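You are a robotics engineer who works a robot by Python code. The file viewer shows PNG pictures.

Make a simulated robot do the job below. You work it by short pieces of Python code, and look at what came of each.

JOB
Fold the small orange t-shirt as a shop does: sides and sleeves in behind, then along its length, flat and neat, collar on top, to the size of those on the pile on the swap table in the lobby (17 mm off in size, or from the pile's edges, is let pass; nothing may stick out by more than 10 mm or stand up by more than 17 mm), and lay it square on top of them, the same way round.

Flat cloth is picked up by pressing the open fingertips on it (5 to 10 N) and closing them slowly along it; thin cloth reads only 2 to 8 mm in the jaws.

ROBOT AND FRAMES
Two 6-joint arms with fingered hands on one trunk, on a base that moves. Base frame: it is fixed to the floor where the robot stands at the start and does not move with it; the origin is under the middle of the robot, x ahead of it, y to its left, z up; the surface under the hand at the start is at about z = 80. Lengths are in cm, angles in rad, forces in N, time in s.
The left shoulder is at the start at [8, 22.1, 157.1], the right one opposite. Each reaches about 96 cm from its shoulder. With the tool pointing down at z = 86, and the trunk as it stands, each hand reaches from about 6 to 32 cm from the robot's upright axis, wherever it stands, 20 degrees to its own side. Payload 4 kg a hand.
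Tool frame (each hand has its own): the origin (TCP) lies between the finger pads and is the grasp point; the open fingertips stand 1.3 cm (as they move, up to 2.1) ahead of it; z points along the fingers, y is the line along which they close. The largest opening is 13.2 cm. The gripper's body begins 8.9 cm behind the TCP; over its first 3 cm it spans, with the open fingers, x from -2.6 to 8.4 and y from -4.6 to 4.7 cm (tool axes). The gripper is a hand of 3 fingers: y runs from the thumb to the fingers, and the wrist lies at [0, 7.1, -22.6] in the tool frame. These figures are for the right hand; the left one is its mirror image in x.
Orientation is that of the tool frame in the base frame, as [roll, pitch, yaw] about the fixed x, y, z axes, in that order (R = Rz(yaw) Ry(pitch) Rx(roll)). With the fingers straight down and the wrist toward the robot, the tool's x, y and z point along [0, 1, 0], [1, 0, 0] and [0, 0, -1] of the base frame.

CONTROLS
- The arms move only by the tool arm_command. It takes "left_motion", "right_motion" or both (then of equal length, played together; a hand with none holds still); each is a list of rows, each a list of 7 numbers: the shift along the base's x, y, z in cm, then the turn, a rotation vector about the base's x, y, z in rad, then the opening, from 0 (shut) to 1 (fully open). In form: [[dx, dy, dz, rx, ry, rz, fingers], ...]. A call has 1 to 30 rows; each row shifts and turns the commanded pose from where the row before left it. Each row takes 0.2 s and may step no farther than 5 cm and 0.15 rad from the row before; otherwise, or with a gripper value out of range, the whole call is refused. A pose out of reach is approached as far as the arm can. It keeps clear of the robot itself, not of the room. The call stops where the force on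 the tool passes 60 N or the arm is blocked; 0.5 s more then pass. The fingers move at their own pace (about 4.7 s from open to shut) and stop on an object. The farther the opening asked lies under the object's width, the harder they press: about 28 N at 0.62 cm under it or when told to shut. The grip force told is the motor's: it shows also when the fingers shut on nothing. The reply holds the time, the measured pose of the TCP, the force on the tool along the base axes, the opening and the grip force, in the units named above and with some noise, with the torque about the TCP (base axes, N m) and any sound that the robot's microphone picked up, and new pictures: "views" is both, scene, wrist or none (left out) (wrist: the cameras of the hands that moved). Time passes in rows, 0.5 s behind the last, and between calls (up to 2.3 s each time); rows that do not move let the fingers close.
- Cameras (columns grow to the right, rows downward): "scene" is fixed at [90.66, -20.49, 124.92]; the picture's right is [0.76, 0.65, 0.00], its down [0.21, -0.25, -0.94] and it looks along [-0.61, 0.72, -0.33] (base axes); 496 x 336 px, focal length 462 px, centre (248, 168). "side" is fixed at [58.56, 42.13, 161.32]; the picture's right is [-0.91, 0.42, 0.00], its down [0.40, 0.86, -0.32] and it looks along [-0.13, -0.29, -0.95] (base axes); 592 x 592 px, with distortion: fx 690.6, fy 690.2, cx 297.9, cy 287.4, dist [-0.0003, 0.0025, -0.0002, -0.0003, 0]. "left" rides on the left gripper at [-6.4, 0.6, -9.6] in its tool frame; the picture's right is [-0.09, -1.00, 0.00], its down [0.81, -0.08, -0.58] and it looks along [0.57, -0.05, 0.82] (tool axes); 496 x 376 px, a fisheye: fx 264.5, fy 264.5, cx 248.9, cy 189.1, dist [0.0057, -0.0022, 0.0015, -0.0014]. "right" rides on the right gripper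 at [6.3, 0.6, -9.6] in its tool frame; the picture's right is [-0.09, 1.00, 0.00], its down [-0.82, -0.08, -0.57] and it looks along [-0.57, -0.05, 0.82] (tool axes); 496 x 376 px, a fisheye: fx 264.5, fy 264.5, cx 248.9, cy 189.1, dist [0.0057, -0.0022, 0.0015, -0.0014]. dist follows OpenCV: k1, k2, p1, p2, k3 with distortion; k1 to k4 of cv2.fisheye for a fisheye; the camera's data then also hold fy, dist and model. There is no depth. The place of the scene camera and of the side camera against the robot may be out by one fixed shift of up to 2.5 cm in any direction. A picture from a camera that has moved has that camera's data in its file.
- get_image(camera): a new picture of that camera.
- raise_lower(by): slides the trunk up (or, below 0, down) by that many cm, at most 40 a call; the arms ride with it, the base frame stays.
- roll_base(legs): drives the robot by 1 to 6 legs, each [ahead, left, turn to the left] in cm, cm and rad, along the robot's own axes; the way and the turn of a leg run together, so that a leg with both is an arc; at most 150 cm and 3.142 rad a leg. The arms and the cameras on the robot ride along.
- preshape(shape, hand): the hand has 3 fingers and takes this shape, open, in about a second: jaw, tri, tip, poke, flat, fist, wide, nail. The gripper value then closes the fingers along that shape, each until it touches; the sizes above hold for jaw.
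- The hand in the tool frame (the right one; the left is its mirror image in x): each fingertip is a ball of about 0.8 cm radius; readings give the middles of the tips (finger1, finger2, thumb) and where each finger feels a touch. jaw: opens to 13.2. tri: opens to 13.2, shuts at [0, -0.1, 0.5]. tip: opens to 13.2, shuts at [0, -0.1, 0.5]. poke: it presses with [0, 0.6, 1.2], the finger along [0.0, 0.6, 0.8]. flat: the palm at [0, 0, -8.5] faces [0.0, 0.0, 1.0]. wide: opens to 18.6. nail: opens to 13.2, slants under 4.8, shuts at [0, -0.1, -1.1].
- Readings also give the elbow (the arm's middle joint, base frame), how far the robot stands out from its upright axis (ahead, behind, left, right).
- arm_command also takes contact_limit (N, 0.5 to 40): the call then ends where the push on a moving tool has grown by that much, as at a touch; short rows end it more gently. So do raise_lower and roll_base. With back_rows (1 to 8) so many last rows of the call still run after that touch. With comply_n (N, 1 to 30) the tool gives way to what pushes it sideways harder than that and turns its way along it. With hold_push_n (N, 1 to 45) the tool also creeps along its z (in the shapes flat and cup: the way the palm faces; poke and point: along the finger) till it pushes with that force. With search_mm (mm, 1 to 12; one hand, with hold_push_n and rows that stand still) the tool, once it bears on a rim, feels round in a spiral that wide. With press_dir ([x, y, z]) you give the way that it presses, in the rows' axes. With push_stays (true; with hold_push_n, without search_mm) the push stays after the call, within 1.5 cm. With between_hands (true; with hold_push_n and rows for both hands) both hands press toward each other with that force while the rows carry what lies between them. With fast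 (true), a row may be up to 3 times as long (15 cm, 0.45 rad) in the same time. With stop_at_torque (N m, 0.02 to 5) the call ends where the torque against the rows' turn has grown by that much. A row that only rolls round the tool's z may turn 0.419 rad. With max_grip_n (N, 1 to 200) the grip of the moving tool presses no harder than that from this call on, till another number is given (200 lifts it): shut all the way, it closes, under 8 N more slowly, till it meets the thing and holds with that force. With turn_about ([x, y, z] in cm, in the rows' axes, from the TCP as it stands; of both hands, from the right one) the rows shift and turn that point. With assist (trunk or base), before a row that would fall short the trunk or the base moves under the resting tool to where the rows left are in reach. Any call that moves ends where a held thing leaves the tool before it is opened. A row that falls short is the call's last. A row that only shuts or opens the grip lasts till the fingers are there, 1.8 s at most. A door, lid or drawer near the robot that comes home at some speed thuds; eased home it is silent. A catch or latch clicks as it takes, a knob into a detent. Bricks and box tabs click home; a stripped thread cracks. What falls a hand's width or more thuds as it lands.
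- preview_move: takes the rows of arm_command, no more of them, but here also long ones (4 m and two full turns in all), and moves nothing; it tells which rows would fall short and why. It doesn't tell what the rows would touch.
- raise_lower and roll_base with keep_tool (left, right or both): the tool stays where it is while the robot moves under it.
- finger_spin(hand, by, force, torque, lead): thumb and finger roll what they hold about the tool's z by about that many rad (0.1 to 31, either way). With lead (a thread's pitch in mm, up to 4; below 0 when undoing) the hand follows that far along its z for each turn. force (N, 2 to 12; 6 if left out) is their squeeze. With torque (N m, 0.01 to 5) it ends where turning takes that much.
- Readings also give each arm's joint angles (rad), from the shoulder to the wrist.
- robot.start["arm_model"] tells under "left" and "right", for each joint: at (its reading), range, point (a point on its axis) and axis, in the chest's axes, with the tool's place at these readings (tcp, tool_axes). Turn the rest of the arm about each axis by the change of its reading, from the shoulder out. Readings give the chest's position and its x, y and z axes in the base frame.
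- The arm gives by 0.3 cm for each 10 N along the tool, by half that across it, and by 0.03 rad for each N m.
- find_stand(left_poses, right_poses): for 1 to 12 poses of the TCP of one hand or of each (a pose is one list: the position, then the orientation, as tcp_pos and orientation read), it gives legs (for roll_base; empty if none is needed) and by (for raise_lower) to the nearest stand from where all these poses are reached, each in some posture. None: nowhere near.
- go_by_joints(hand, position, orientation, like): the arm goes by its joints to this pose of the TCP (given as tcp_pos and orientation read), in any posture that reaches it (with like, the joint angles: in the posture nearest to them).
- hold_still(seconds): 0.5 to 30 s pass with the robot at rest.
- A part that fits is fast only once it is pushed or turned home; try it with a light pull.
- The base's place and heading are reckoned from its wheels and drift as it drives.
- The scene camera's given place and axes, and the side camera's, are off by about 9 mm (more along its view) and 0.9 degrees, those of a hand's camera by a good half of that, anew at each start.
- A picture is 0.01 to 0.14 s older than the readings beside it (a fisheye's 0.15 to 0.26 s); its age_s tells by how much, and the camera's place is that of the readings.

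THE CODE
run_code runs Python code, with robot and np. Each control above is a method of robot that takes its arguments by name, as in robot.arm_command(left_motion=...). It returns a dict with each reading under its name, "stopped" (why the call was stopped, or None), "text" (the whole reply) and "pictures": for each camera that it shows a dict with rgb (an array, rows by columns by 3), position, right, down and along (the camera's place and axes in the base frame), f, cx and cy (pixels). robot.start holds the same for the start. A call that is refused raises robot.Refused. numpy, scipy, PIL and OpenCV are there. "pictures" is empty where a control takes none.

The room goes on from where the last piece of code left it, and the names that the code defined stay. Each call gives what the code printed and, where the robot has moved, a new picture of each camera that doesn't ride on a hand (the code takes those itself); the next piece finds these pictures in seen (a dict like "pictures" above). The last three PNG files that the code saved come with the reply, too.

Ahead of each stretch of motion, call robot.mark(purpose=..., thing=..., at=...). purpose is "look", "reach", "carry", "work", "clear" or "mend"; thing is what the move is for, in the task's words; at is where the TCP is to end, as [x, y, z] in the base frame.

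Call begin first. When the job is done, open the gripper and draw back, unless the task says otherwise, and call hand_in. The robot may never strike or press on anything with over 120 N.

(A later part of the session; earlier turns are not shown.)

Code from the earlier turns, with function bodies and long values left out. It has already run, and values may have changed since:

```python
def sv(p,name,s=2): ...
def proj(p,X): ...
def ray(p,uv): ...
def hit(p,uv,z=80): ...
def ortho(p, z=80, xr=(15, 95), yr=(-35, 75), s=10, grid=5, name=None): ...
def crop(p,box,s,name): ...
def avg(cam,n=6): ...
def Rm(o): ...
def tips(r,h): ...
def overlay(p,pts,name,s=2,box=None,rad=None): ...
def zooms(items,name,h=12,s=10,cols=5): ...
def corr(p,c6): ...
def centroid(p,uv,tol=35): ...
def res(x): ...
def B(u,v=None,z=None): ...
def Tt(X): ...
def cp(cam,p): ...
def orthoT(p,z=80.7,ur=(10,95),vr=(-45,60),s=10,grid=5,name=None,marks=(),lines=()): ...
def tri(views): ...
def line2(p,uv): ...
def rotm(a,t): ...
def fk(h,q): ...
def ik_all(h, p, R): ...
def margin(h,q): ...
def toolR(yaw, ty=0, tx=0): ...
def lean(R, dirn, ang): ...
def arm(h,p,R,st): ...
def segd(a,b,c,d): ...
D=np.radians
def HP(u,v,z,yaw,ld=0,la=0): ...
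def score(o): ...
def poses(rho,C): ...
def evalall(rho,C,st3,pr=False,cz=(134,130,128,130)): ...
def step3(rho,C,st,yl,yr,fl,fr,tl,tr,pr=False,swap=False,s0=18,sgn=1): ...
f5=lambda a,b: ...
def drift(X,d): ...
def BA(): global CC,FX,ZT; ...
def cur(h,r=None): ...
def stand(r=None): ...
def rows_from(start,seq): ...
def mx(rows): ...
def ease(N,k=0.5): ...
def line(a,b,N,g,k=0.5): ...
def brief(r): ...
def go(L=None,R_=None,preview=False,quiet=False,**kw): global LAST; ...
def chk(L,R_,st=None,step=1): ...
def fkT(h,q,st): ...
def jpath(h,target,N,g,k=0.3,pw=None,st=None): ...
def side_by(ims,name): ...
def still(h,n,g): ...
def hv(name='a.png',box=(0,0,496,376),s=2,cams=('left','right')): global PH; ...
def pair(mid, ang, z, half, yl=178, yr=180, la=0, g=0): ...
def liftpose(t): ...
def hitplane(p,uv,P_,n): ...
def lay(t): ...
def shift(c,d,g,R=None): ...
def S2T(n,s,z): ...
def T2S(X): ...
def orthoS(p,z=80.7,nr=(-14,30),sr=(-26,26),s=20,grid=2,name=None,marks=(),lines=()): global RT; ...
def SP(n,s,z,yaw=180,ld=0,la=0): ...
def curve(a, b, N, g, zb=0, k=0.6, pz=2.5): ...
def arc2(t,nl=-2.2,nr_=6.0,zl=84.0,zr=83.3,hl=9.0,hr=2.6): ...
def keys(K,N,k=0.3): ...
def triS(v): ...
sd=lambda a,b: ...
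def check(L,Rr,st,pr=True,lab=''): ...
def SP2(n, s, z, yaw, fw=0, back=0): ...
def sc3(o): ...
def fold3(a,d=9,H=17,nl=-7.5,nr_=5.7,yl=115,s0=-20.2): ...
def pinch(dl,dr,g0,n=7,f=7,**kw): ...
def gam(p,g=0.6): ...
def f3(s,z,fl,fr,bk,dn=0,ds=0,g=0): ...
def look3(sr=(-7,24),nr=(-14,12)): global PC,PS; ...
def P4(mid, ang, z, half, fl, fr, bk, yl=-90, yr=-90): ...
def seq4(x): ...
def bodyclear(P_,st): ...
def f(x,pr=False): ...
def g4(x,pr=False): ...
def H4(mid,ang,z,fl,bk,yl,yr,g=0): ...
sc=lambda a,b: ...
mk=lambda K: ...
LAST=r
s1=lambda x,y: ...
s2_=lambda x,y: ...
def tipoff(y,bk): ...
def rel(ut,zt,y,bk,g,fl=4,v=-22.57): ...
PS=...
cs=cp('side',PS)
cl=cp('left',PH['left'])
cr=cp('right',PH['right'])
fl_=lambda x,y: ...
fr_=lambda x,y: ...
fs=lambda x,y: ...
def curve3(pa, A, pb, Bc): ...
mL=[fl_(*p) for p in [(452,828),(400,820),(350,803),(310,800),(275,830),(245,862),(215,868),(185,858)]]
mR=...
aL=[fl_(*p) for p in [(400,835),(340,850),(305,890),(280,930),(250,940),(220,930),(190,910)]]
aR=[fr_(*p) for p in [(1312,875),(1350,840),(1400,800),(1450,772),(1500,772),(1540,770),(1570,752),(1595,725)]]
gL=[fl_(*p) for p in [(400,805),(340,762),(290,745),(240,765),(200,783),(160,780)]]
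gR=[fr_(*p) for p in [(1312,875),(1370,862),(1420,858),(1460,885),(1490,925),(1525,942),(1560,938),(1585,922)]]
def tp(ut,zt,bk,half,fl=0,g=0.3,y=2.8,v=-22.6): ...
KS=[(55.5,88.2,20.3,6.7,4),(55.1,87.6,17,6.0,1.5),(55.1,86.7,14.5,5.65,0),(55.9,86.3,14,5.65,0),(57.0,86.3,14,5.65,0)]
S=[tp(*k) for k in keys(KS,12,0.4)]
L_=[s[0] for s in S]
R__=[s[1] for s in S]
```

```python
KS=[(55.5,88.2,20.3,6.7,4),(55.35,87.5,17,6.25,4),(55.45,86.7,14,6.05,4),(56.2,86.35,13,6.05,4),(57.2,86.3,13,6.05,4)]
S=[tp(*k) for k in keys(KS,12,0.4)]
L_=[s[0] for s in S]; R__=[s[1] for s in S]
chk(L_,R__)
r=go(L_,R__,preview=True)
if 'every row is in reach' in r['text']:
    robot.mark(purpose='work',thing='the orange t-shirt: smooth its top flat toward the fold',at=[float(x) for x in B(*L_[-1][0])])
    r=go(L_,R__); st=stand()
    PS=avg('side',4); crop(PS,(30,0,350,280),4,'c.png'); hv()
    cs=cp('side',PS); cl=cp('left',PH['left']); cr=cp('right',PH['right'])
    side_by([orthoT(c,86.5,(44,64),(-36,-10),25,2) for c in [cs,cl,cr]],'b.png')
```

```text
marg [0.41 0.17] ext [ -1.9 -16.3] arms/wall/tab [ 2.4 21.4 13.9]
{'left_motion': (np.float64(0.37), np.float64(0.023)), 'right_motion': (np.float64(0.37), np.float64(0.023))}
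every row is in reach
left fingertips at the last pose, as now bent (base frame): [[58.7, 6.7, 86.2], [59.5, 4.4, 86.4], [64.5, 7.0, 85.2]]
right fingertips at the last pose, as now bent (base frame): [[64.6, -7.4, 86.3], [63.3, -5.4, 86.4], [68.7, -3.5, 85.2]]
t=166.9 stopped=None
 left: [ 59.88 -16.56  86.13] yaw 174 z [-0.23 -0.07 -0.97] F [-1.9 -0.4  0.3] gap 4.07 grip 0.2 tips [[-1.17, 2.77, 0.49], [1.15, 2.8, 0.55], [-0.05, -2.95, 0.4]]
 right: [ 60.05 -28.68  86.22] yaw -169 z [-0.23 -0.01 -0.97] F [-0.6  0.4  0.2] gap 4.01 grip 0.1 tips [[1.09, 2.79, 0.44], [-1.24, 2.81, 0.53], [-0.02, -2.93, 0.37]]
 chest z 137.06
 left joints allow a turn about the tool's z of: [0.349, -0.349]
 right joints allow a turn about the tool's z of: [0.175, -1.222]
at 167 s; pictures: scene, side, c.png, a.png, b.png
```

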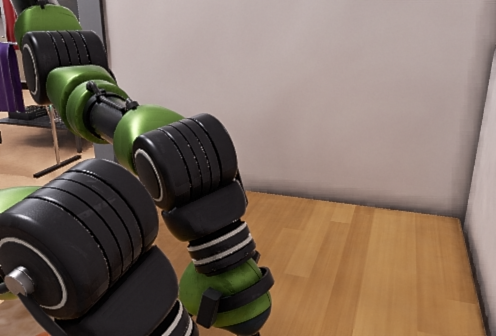

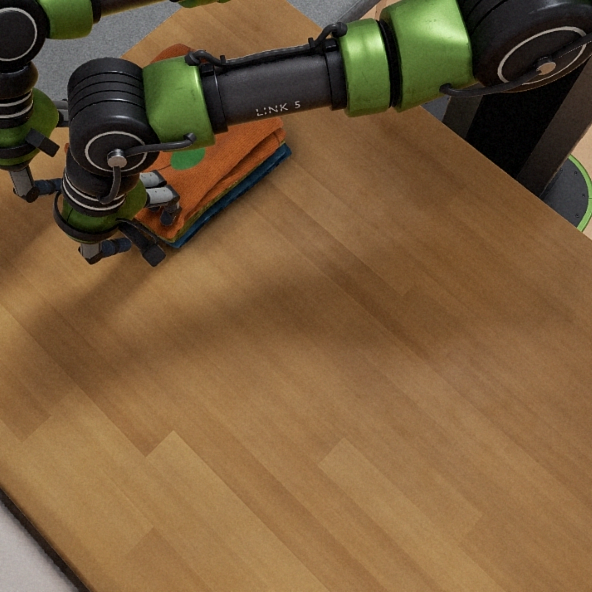

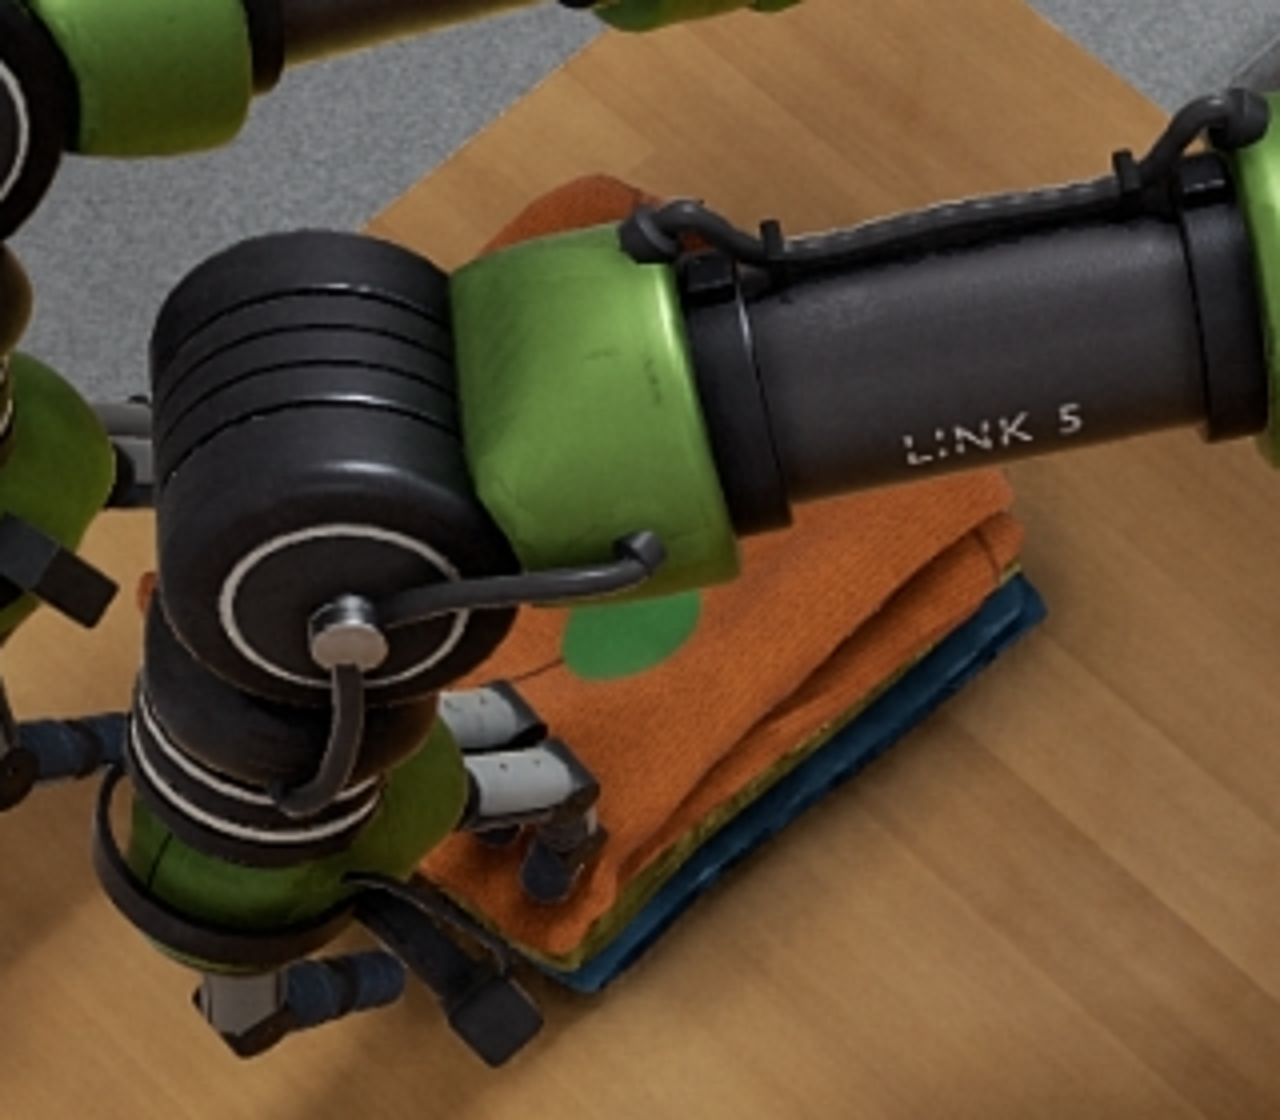

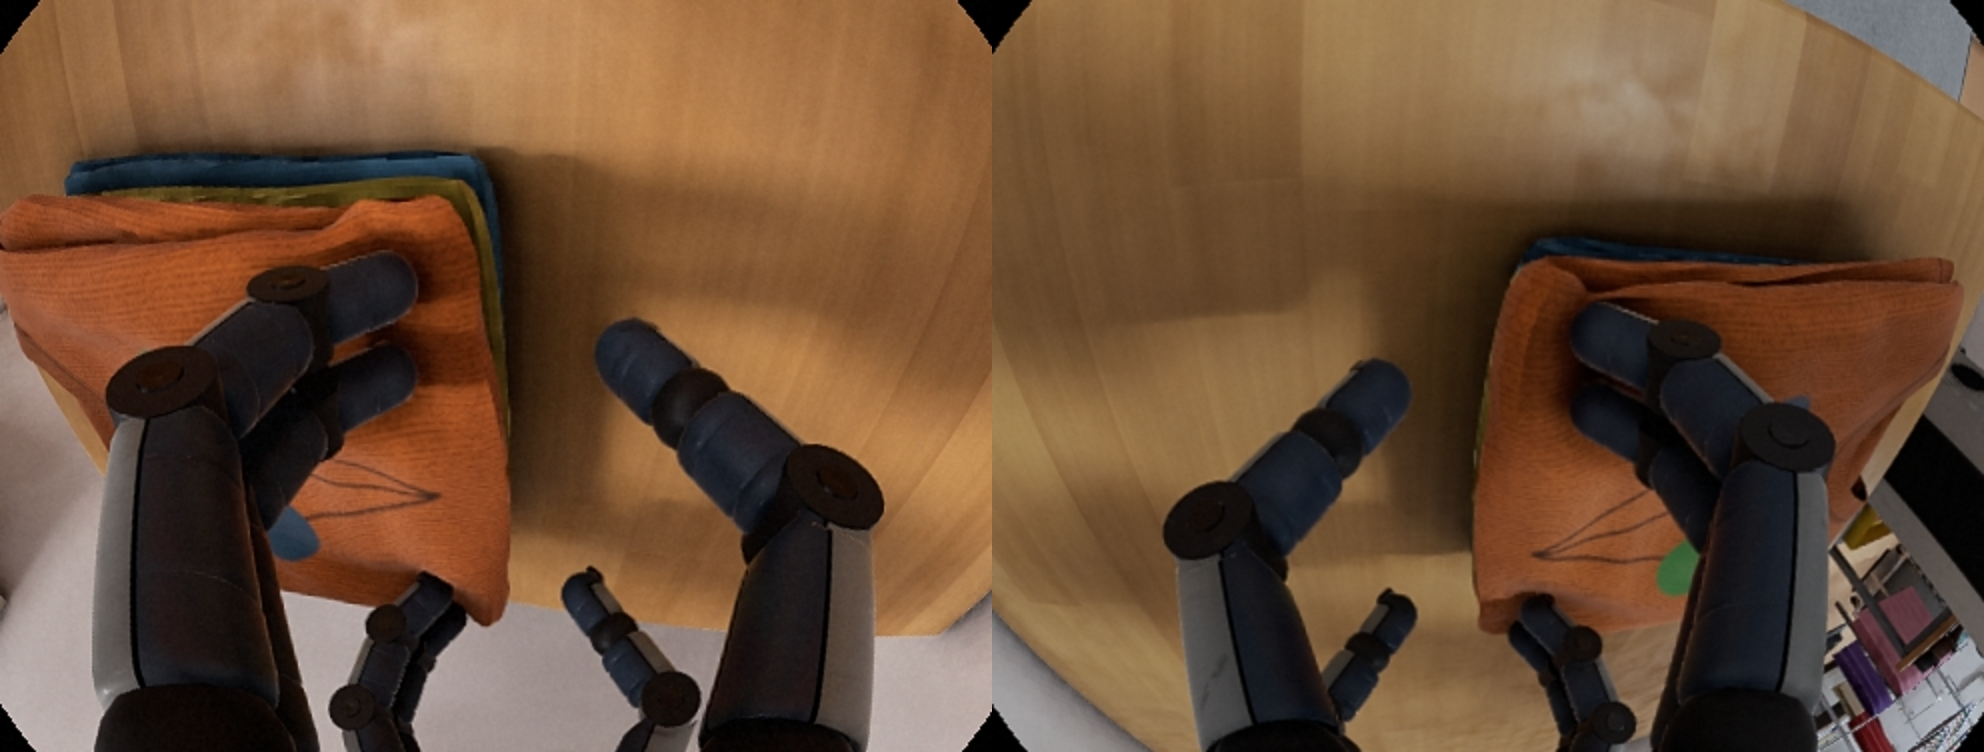

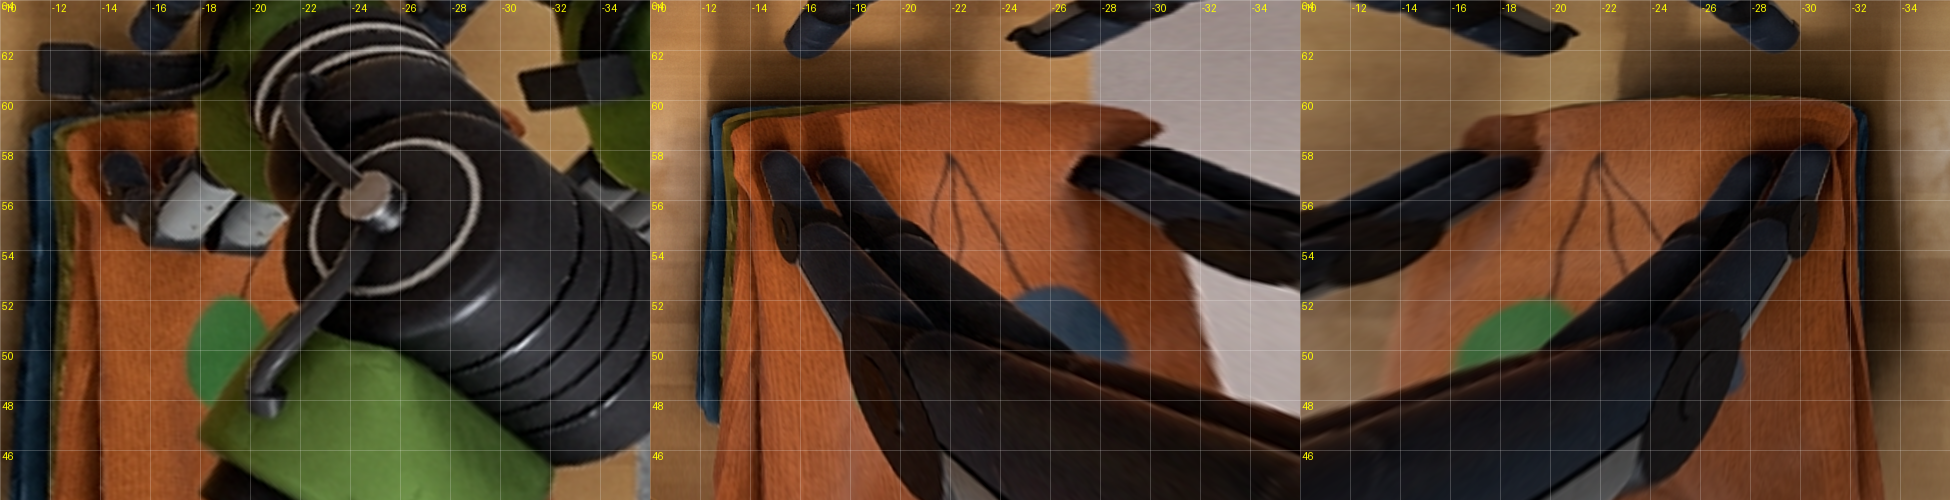

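```python
def hp(u,z,bk,half,fl=4,g=0.3,v=-22.6): return [p+(g,) for p in P4((u,v),-89.2,z,half,fl,0,bk,-97,-80.5)]
KU=[(60.0,86.2,13,6.05,4),(60.0,88.8,12,6.2,4),(58.5,93,8,7.2,3),(54.5,97.5,2,8.5,0)]
S=[hp(*k) for k in keys(KU,10,0.5)]
L_=[s[0] for s in S]; R__=[s[1] for s in S]
chk(L_,R__)
r=go(L_,R__,preview=True)
if 'every row is in reach' in r['text']:
    robot.mark(purpose='clear',thing='the folded orange t-shirt on the pile',at=[float(x) for x in B(*L_[-1][0])])
    r=go(L_,R__); st=stand()
    PS=avg('side',4); crop(PS,(30,0,350,280),4,'c.png'); hv()
    cs=cp('side',PS); cl=cp('left',PH['left']); cr=cp('right',PH['right'])
    side_by([orthoT(c,86.0,(32,64),(-36,-10),25,2) for c in [cs,cl,cr]],'b.png')
```

```text
marg [0.38 0.18] ext [ -2.1 -16.7] arms/wall/tab [ 2.5 21.4 14.3]
{'left_motion': (np.float64(1.94), np.float64(0.036)), 'right_motion': (np.float64(1.94), np.float64(0.032))}
every row is in reach
left fingertips at the last pose, as now bent (base frame): [[52.8, 7.0, 97.1], [53.4, 4.7, 97.2], [58.6, 7.4, 97.1]]
right fingertips at the last pose, as now bent (base frame): [[60.4, -11.6, 97.1], [59.2, -9.6, 97.1], [64.7, -7.6, 97.0]]
t=169.5 stopped=None
 left: [ 54.38 -14.05  97.54] yaw 174 z [-0.03 -0.01 -1.  ] F [-0.5 -0.9 -0.7] gap 4.05 grip 0.1 tips [[-1.17, 2.77, 0.49], [1.15, 2.8, 0.55], [-0.05, -2.95, 0.4]]
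 right: [ 54.64 -31.06  97.52] yaw -170 z [-0.03  0.   -1.  ] F [ 0.1  0.4 -0.2] gap 3.99 grip 0.0 tips [[1.09, 2.79, 0.44], [-1.12, 2.67, 0.51], [-0.02, -2.93, 0.37]]
 chest z 137.07
 left joints allow a turn about the tool's z of: [0.349, -1.222]
 right joints allow a turn about the tool's z of: [0.175, -0.873]
at 169 s; pictures: scene, side, c.png, a.png, b.png
```

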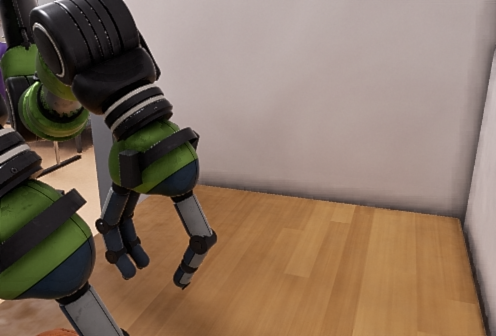

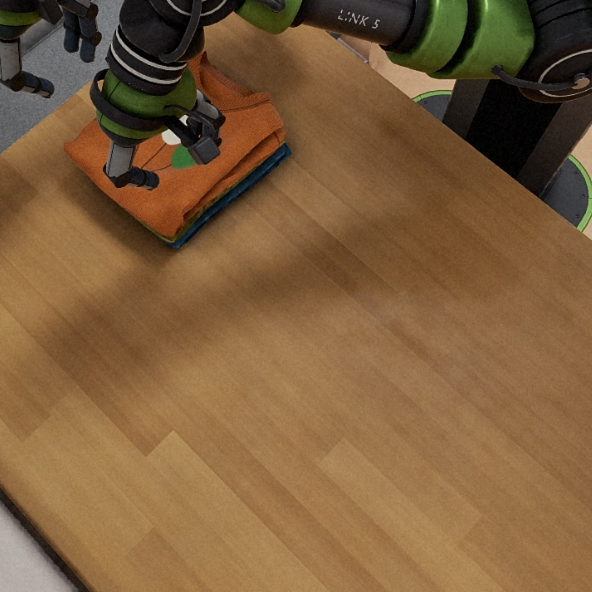

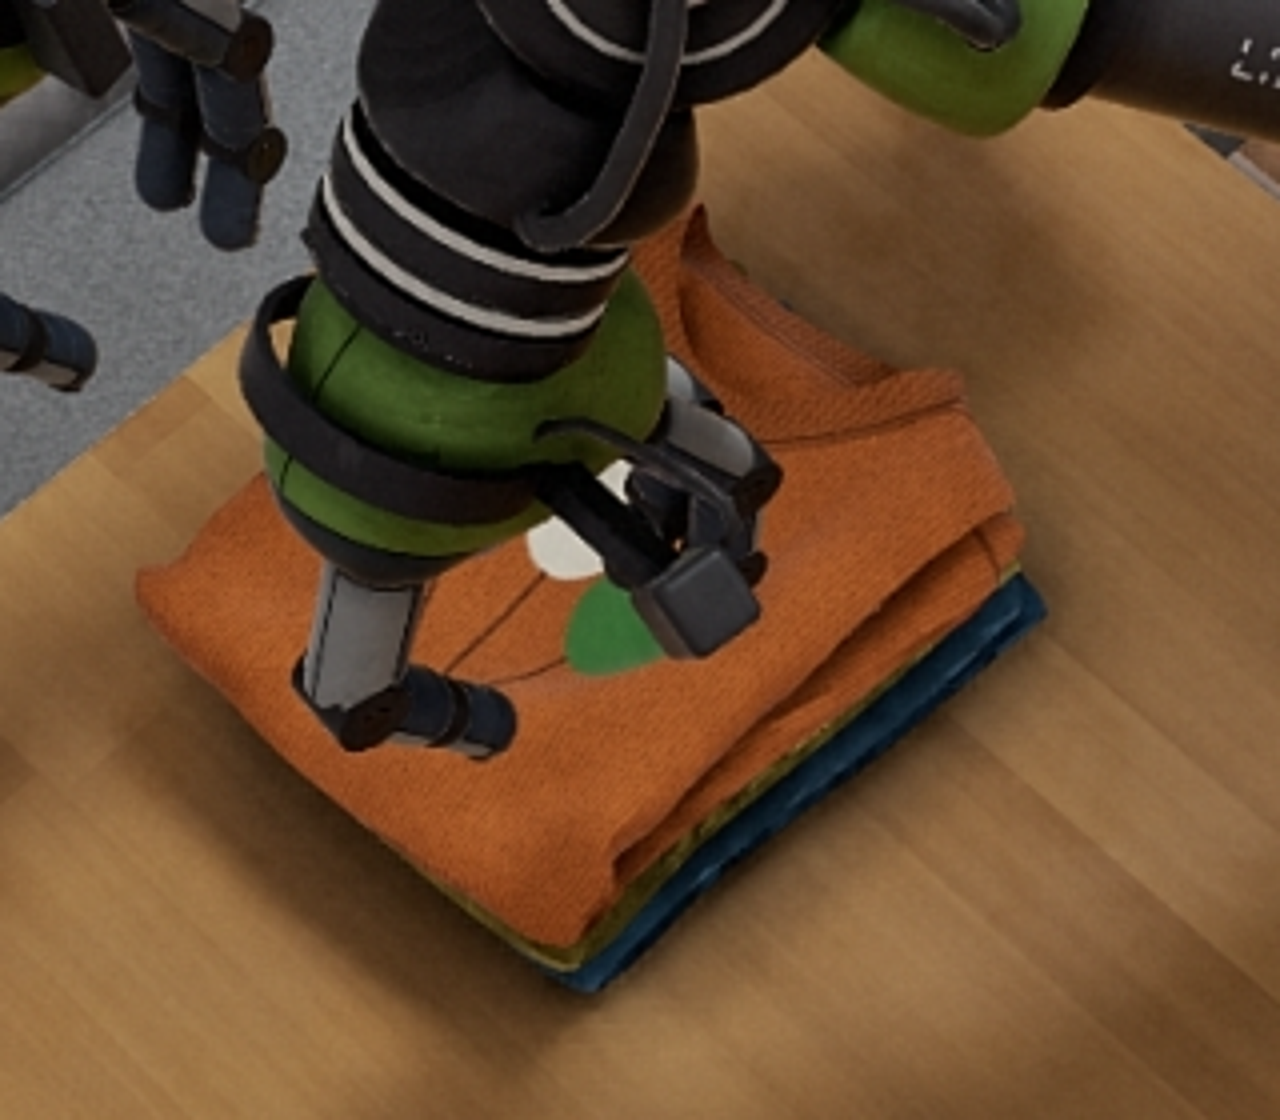

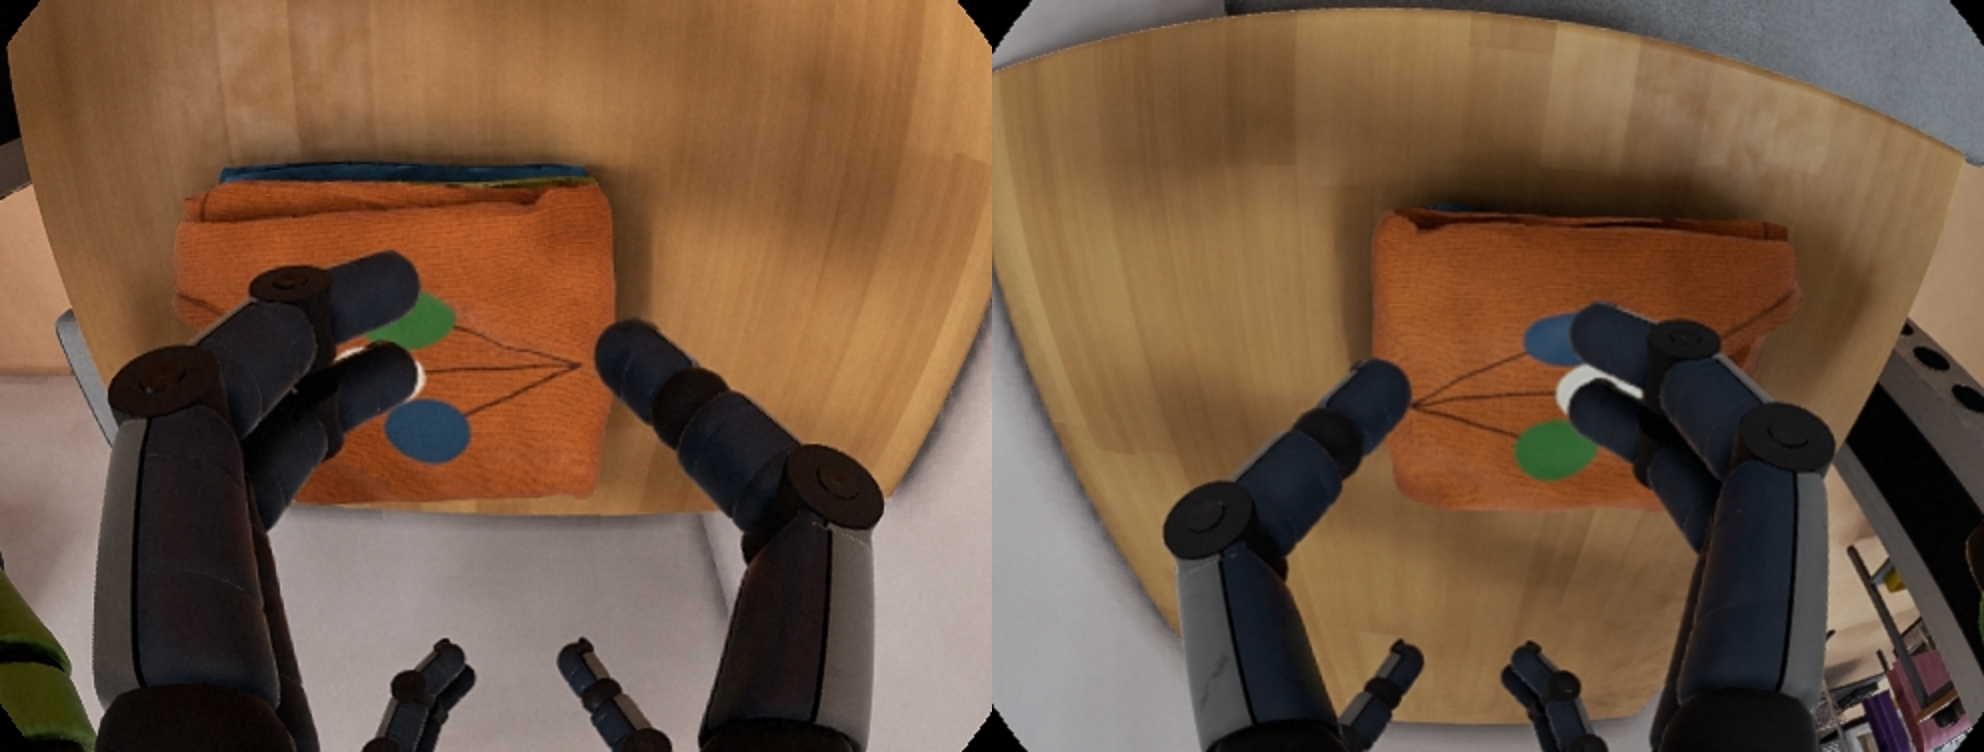

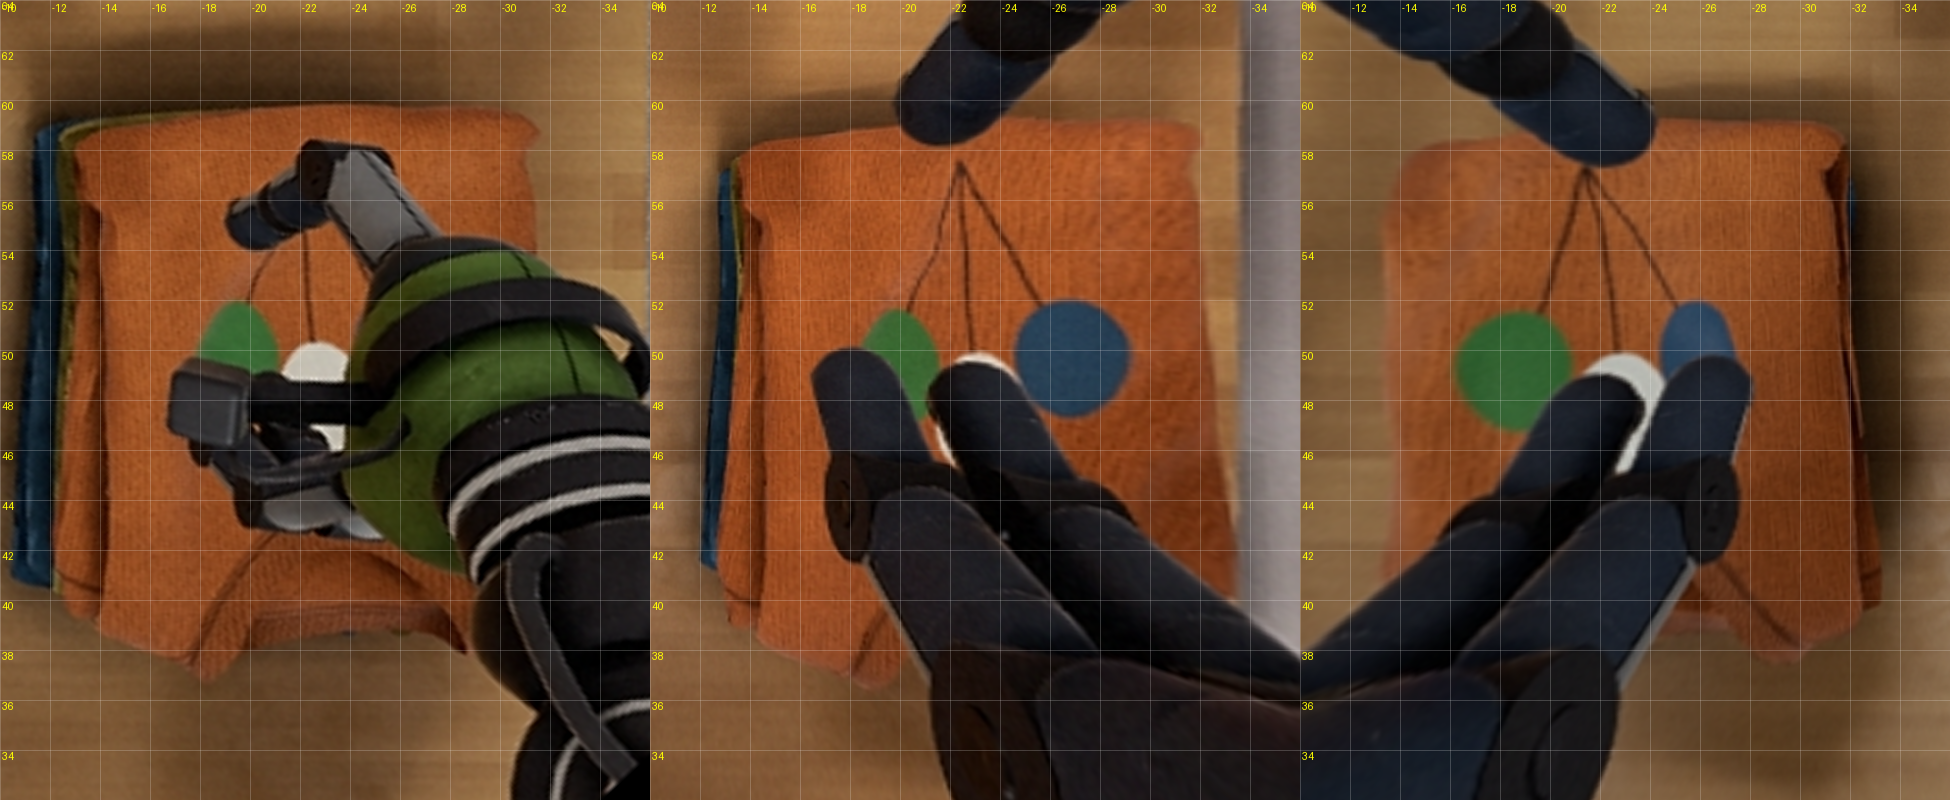

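```python
PS=avg('side',12); PH={c:avg(c,10) for c in ['left','right']}
cs=cp('side',PS); cl=cp('left',PH['left']); cr=cp('right',PH['right'])
V1=dict(side=cs,left=cl,right=cr)
crop(gam(PH['left'],.8),(75,70,325,270),7,'a.png')
crop(gam(PH['right'],.8),(175,85,425,285),7,'b.png')
crop(gam(PS,.8),(55,35,305,260),6,'c.png')
for c in [cs,cl,cr]: print(Tt(c['position']).round(2))
```

```text
[ 69.8   19.55 159.38]
[ 54.5   -8.13 107.19]
[ 55.64 -38.6  107.7 ]
at 169 s; pictures: a.png, b.png, c.png
```

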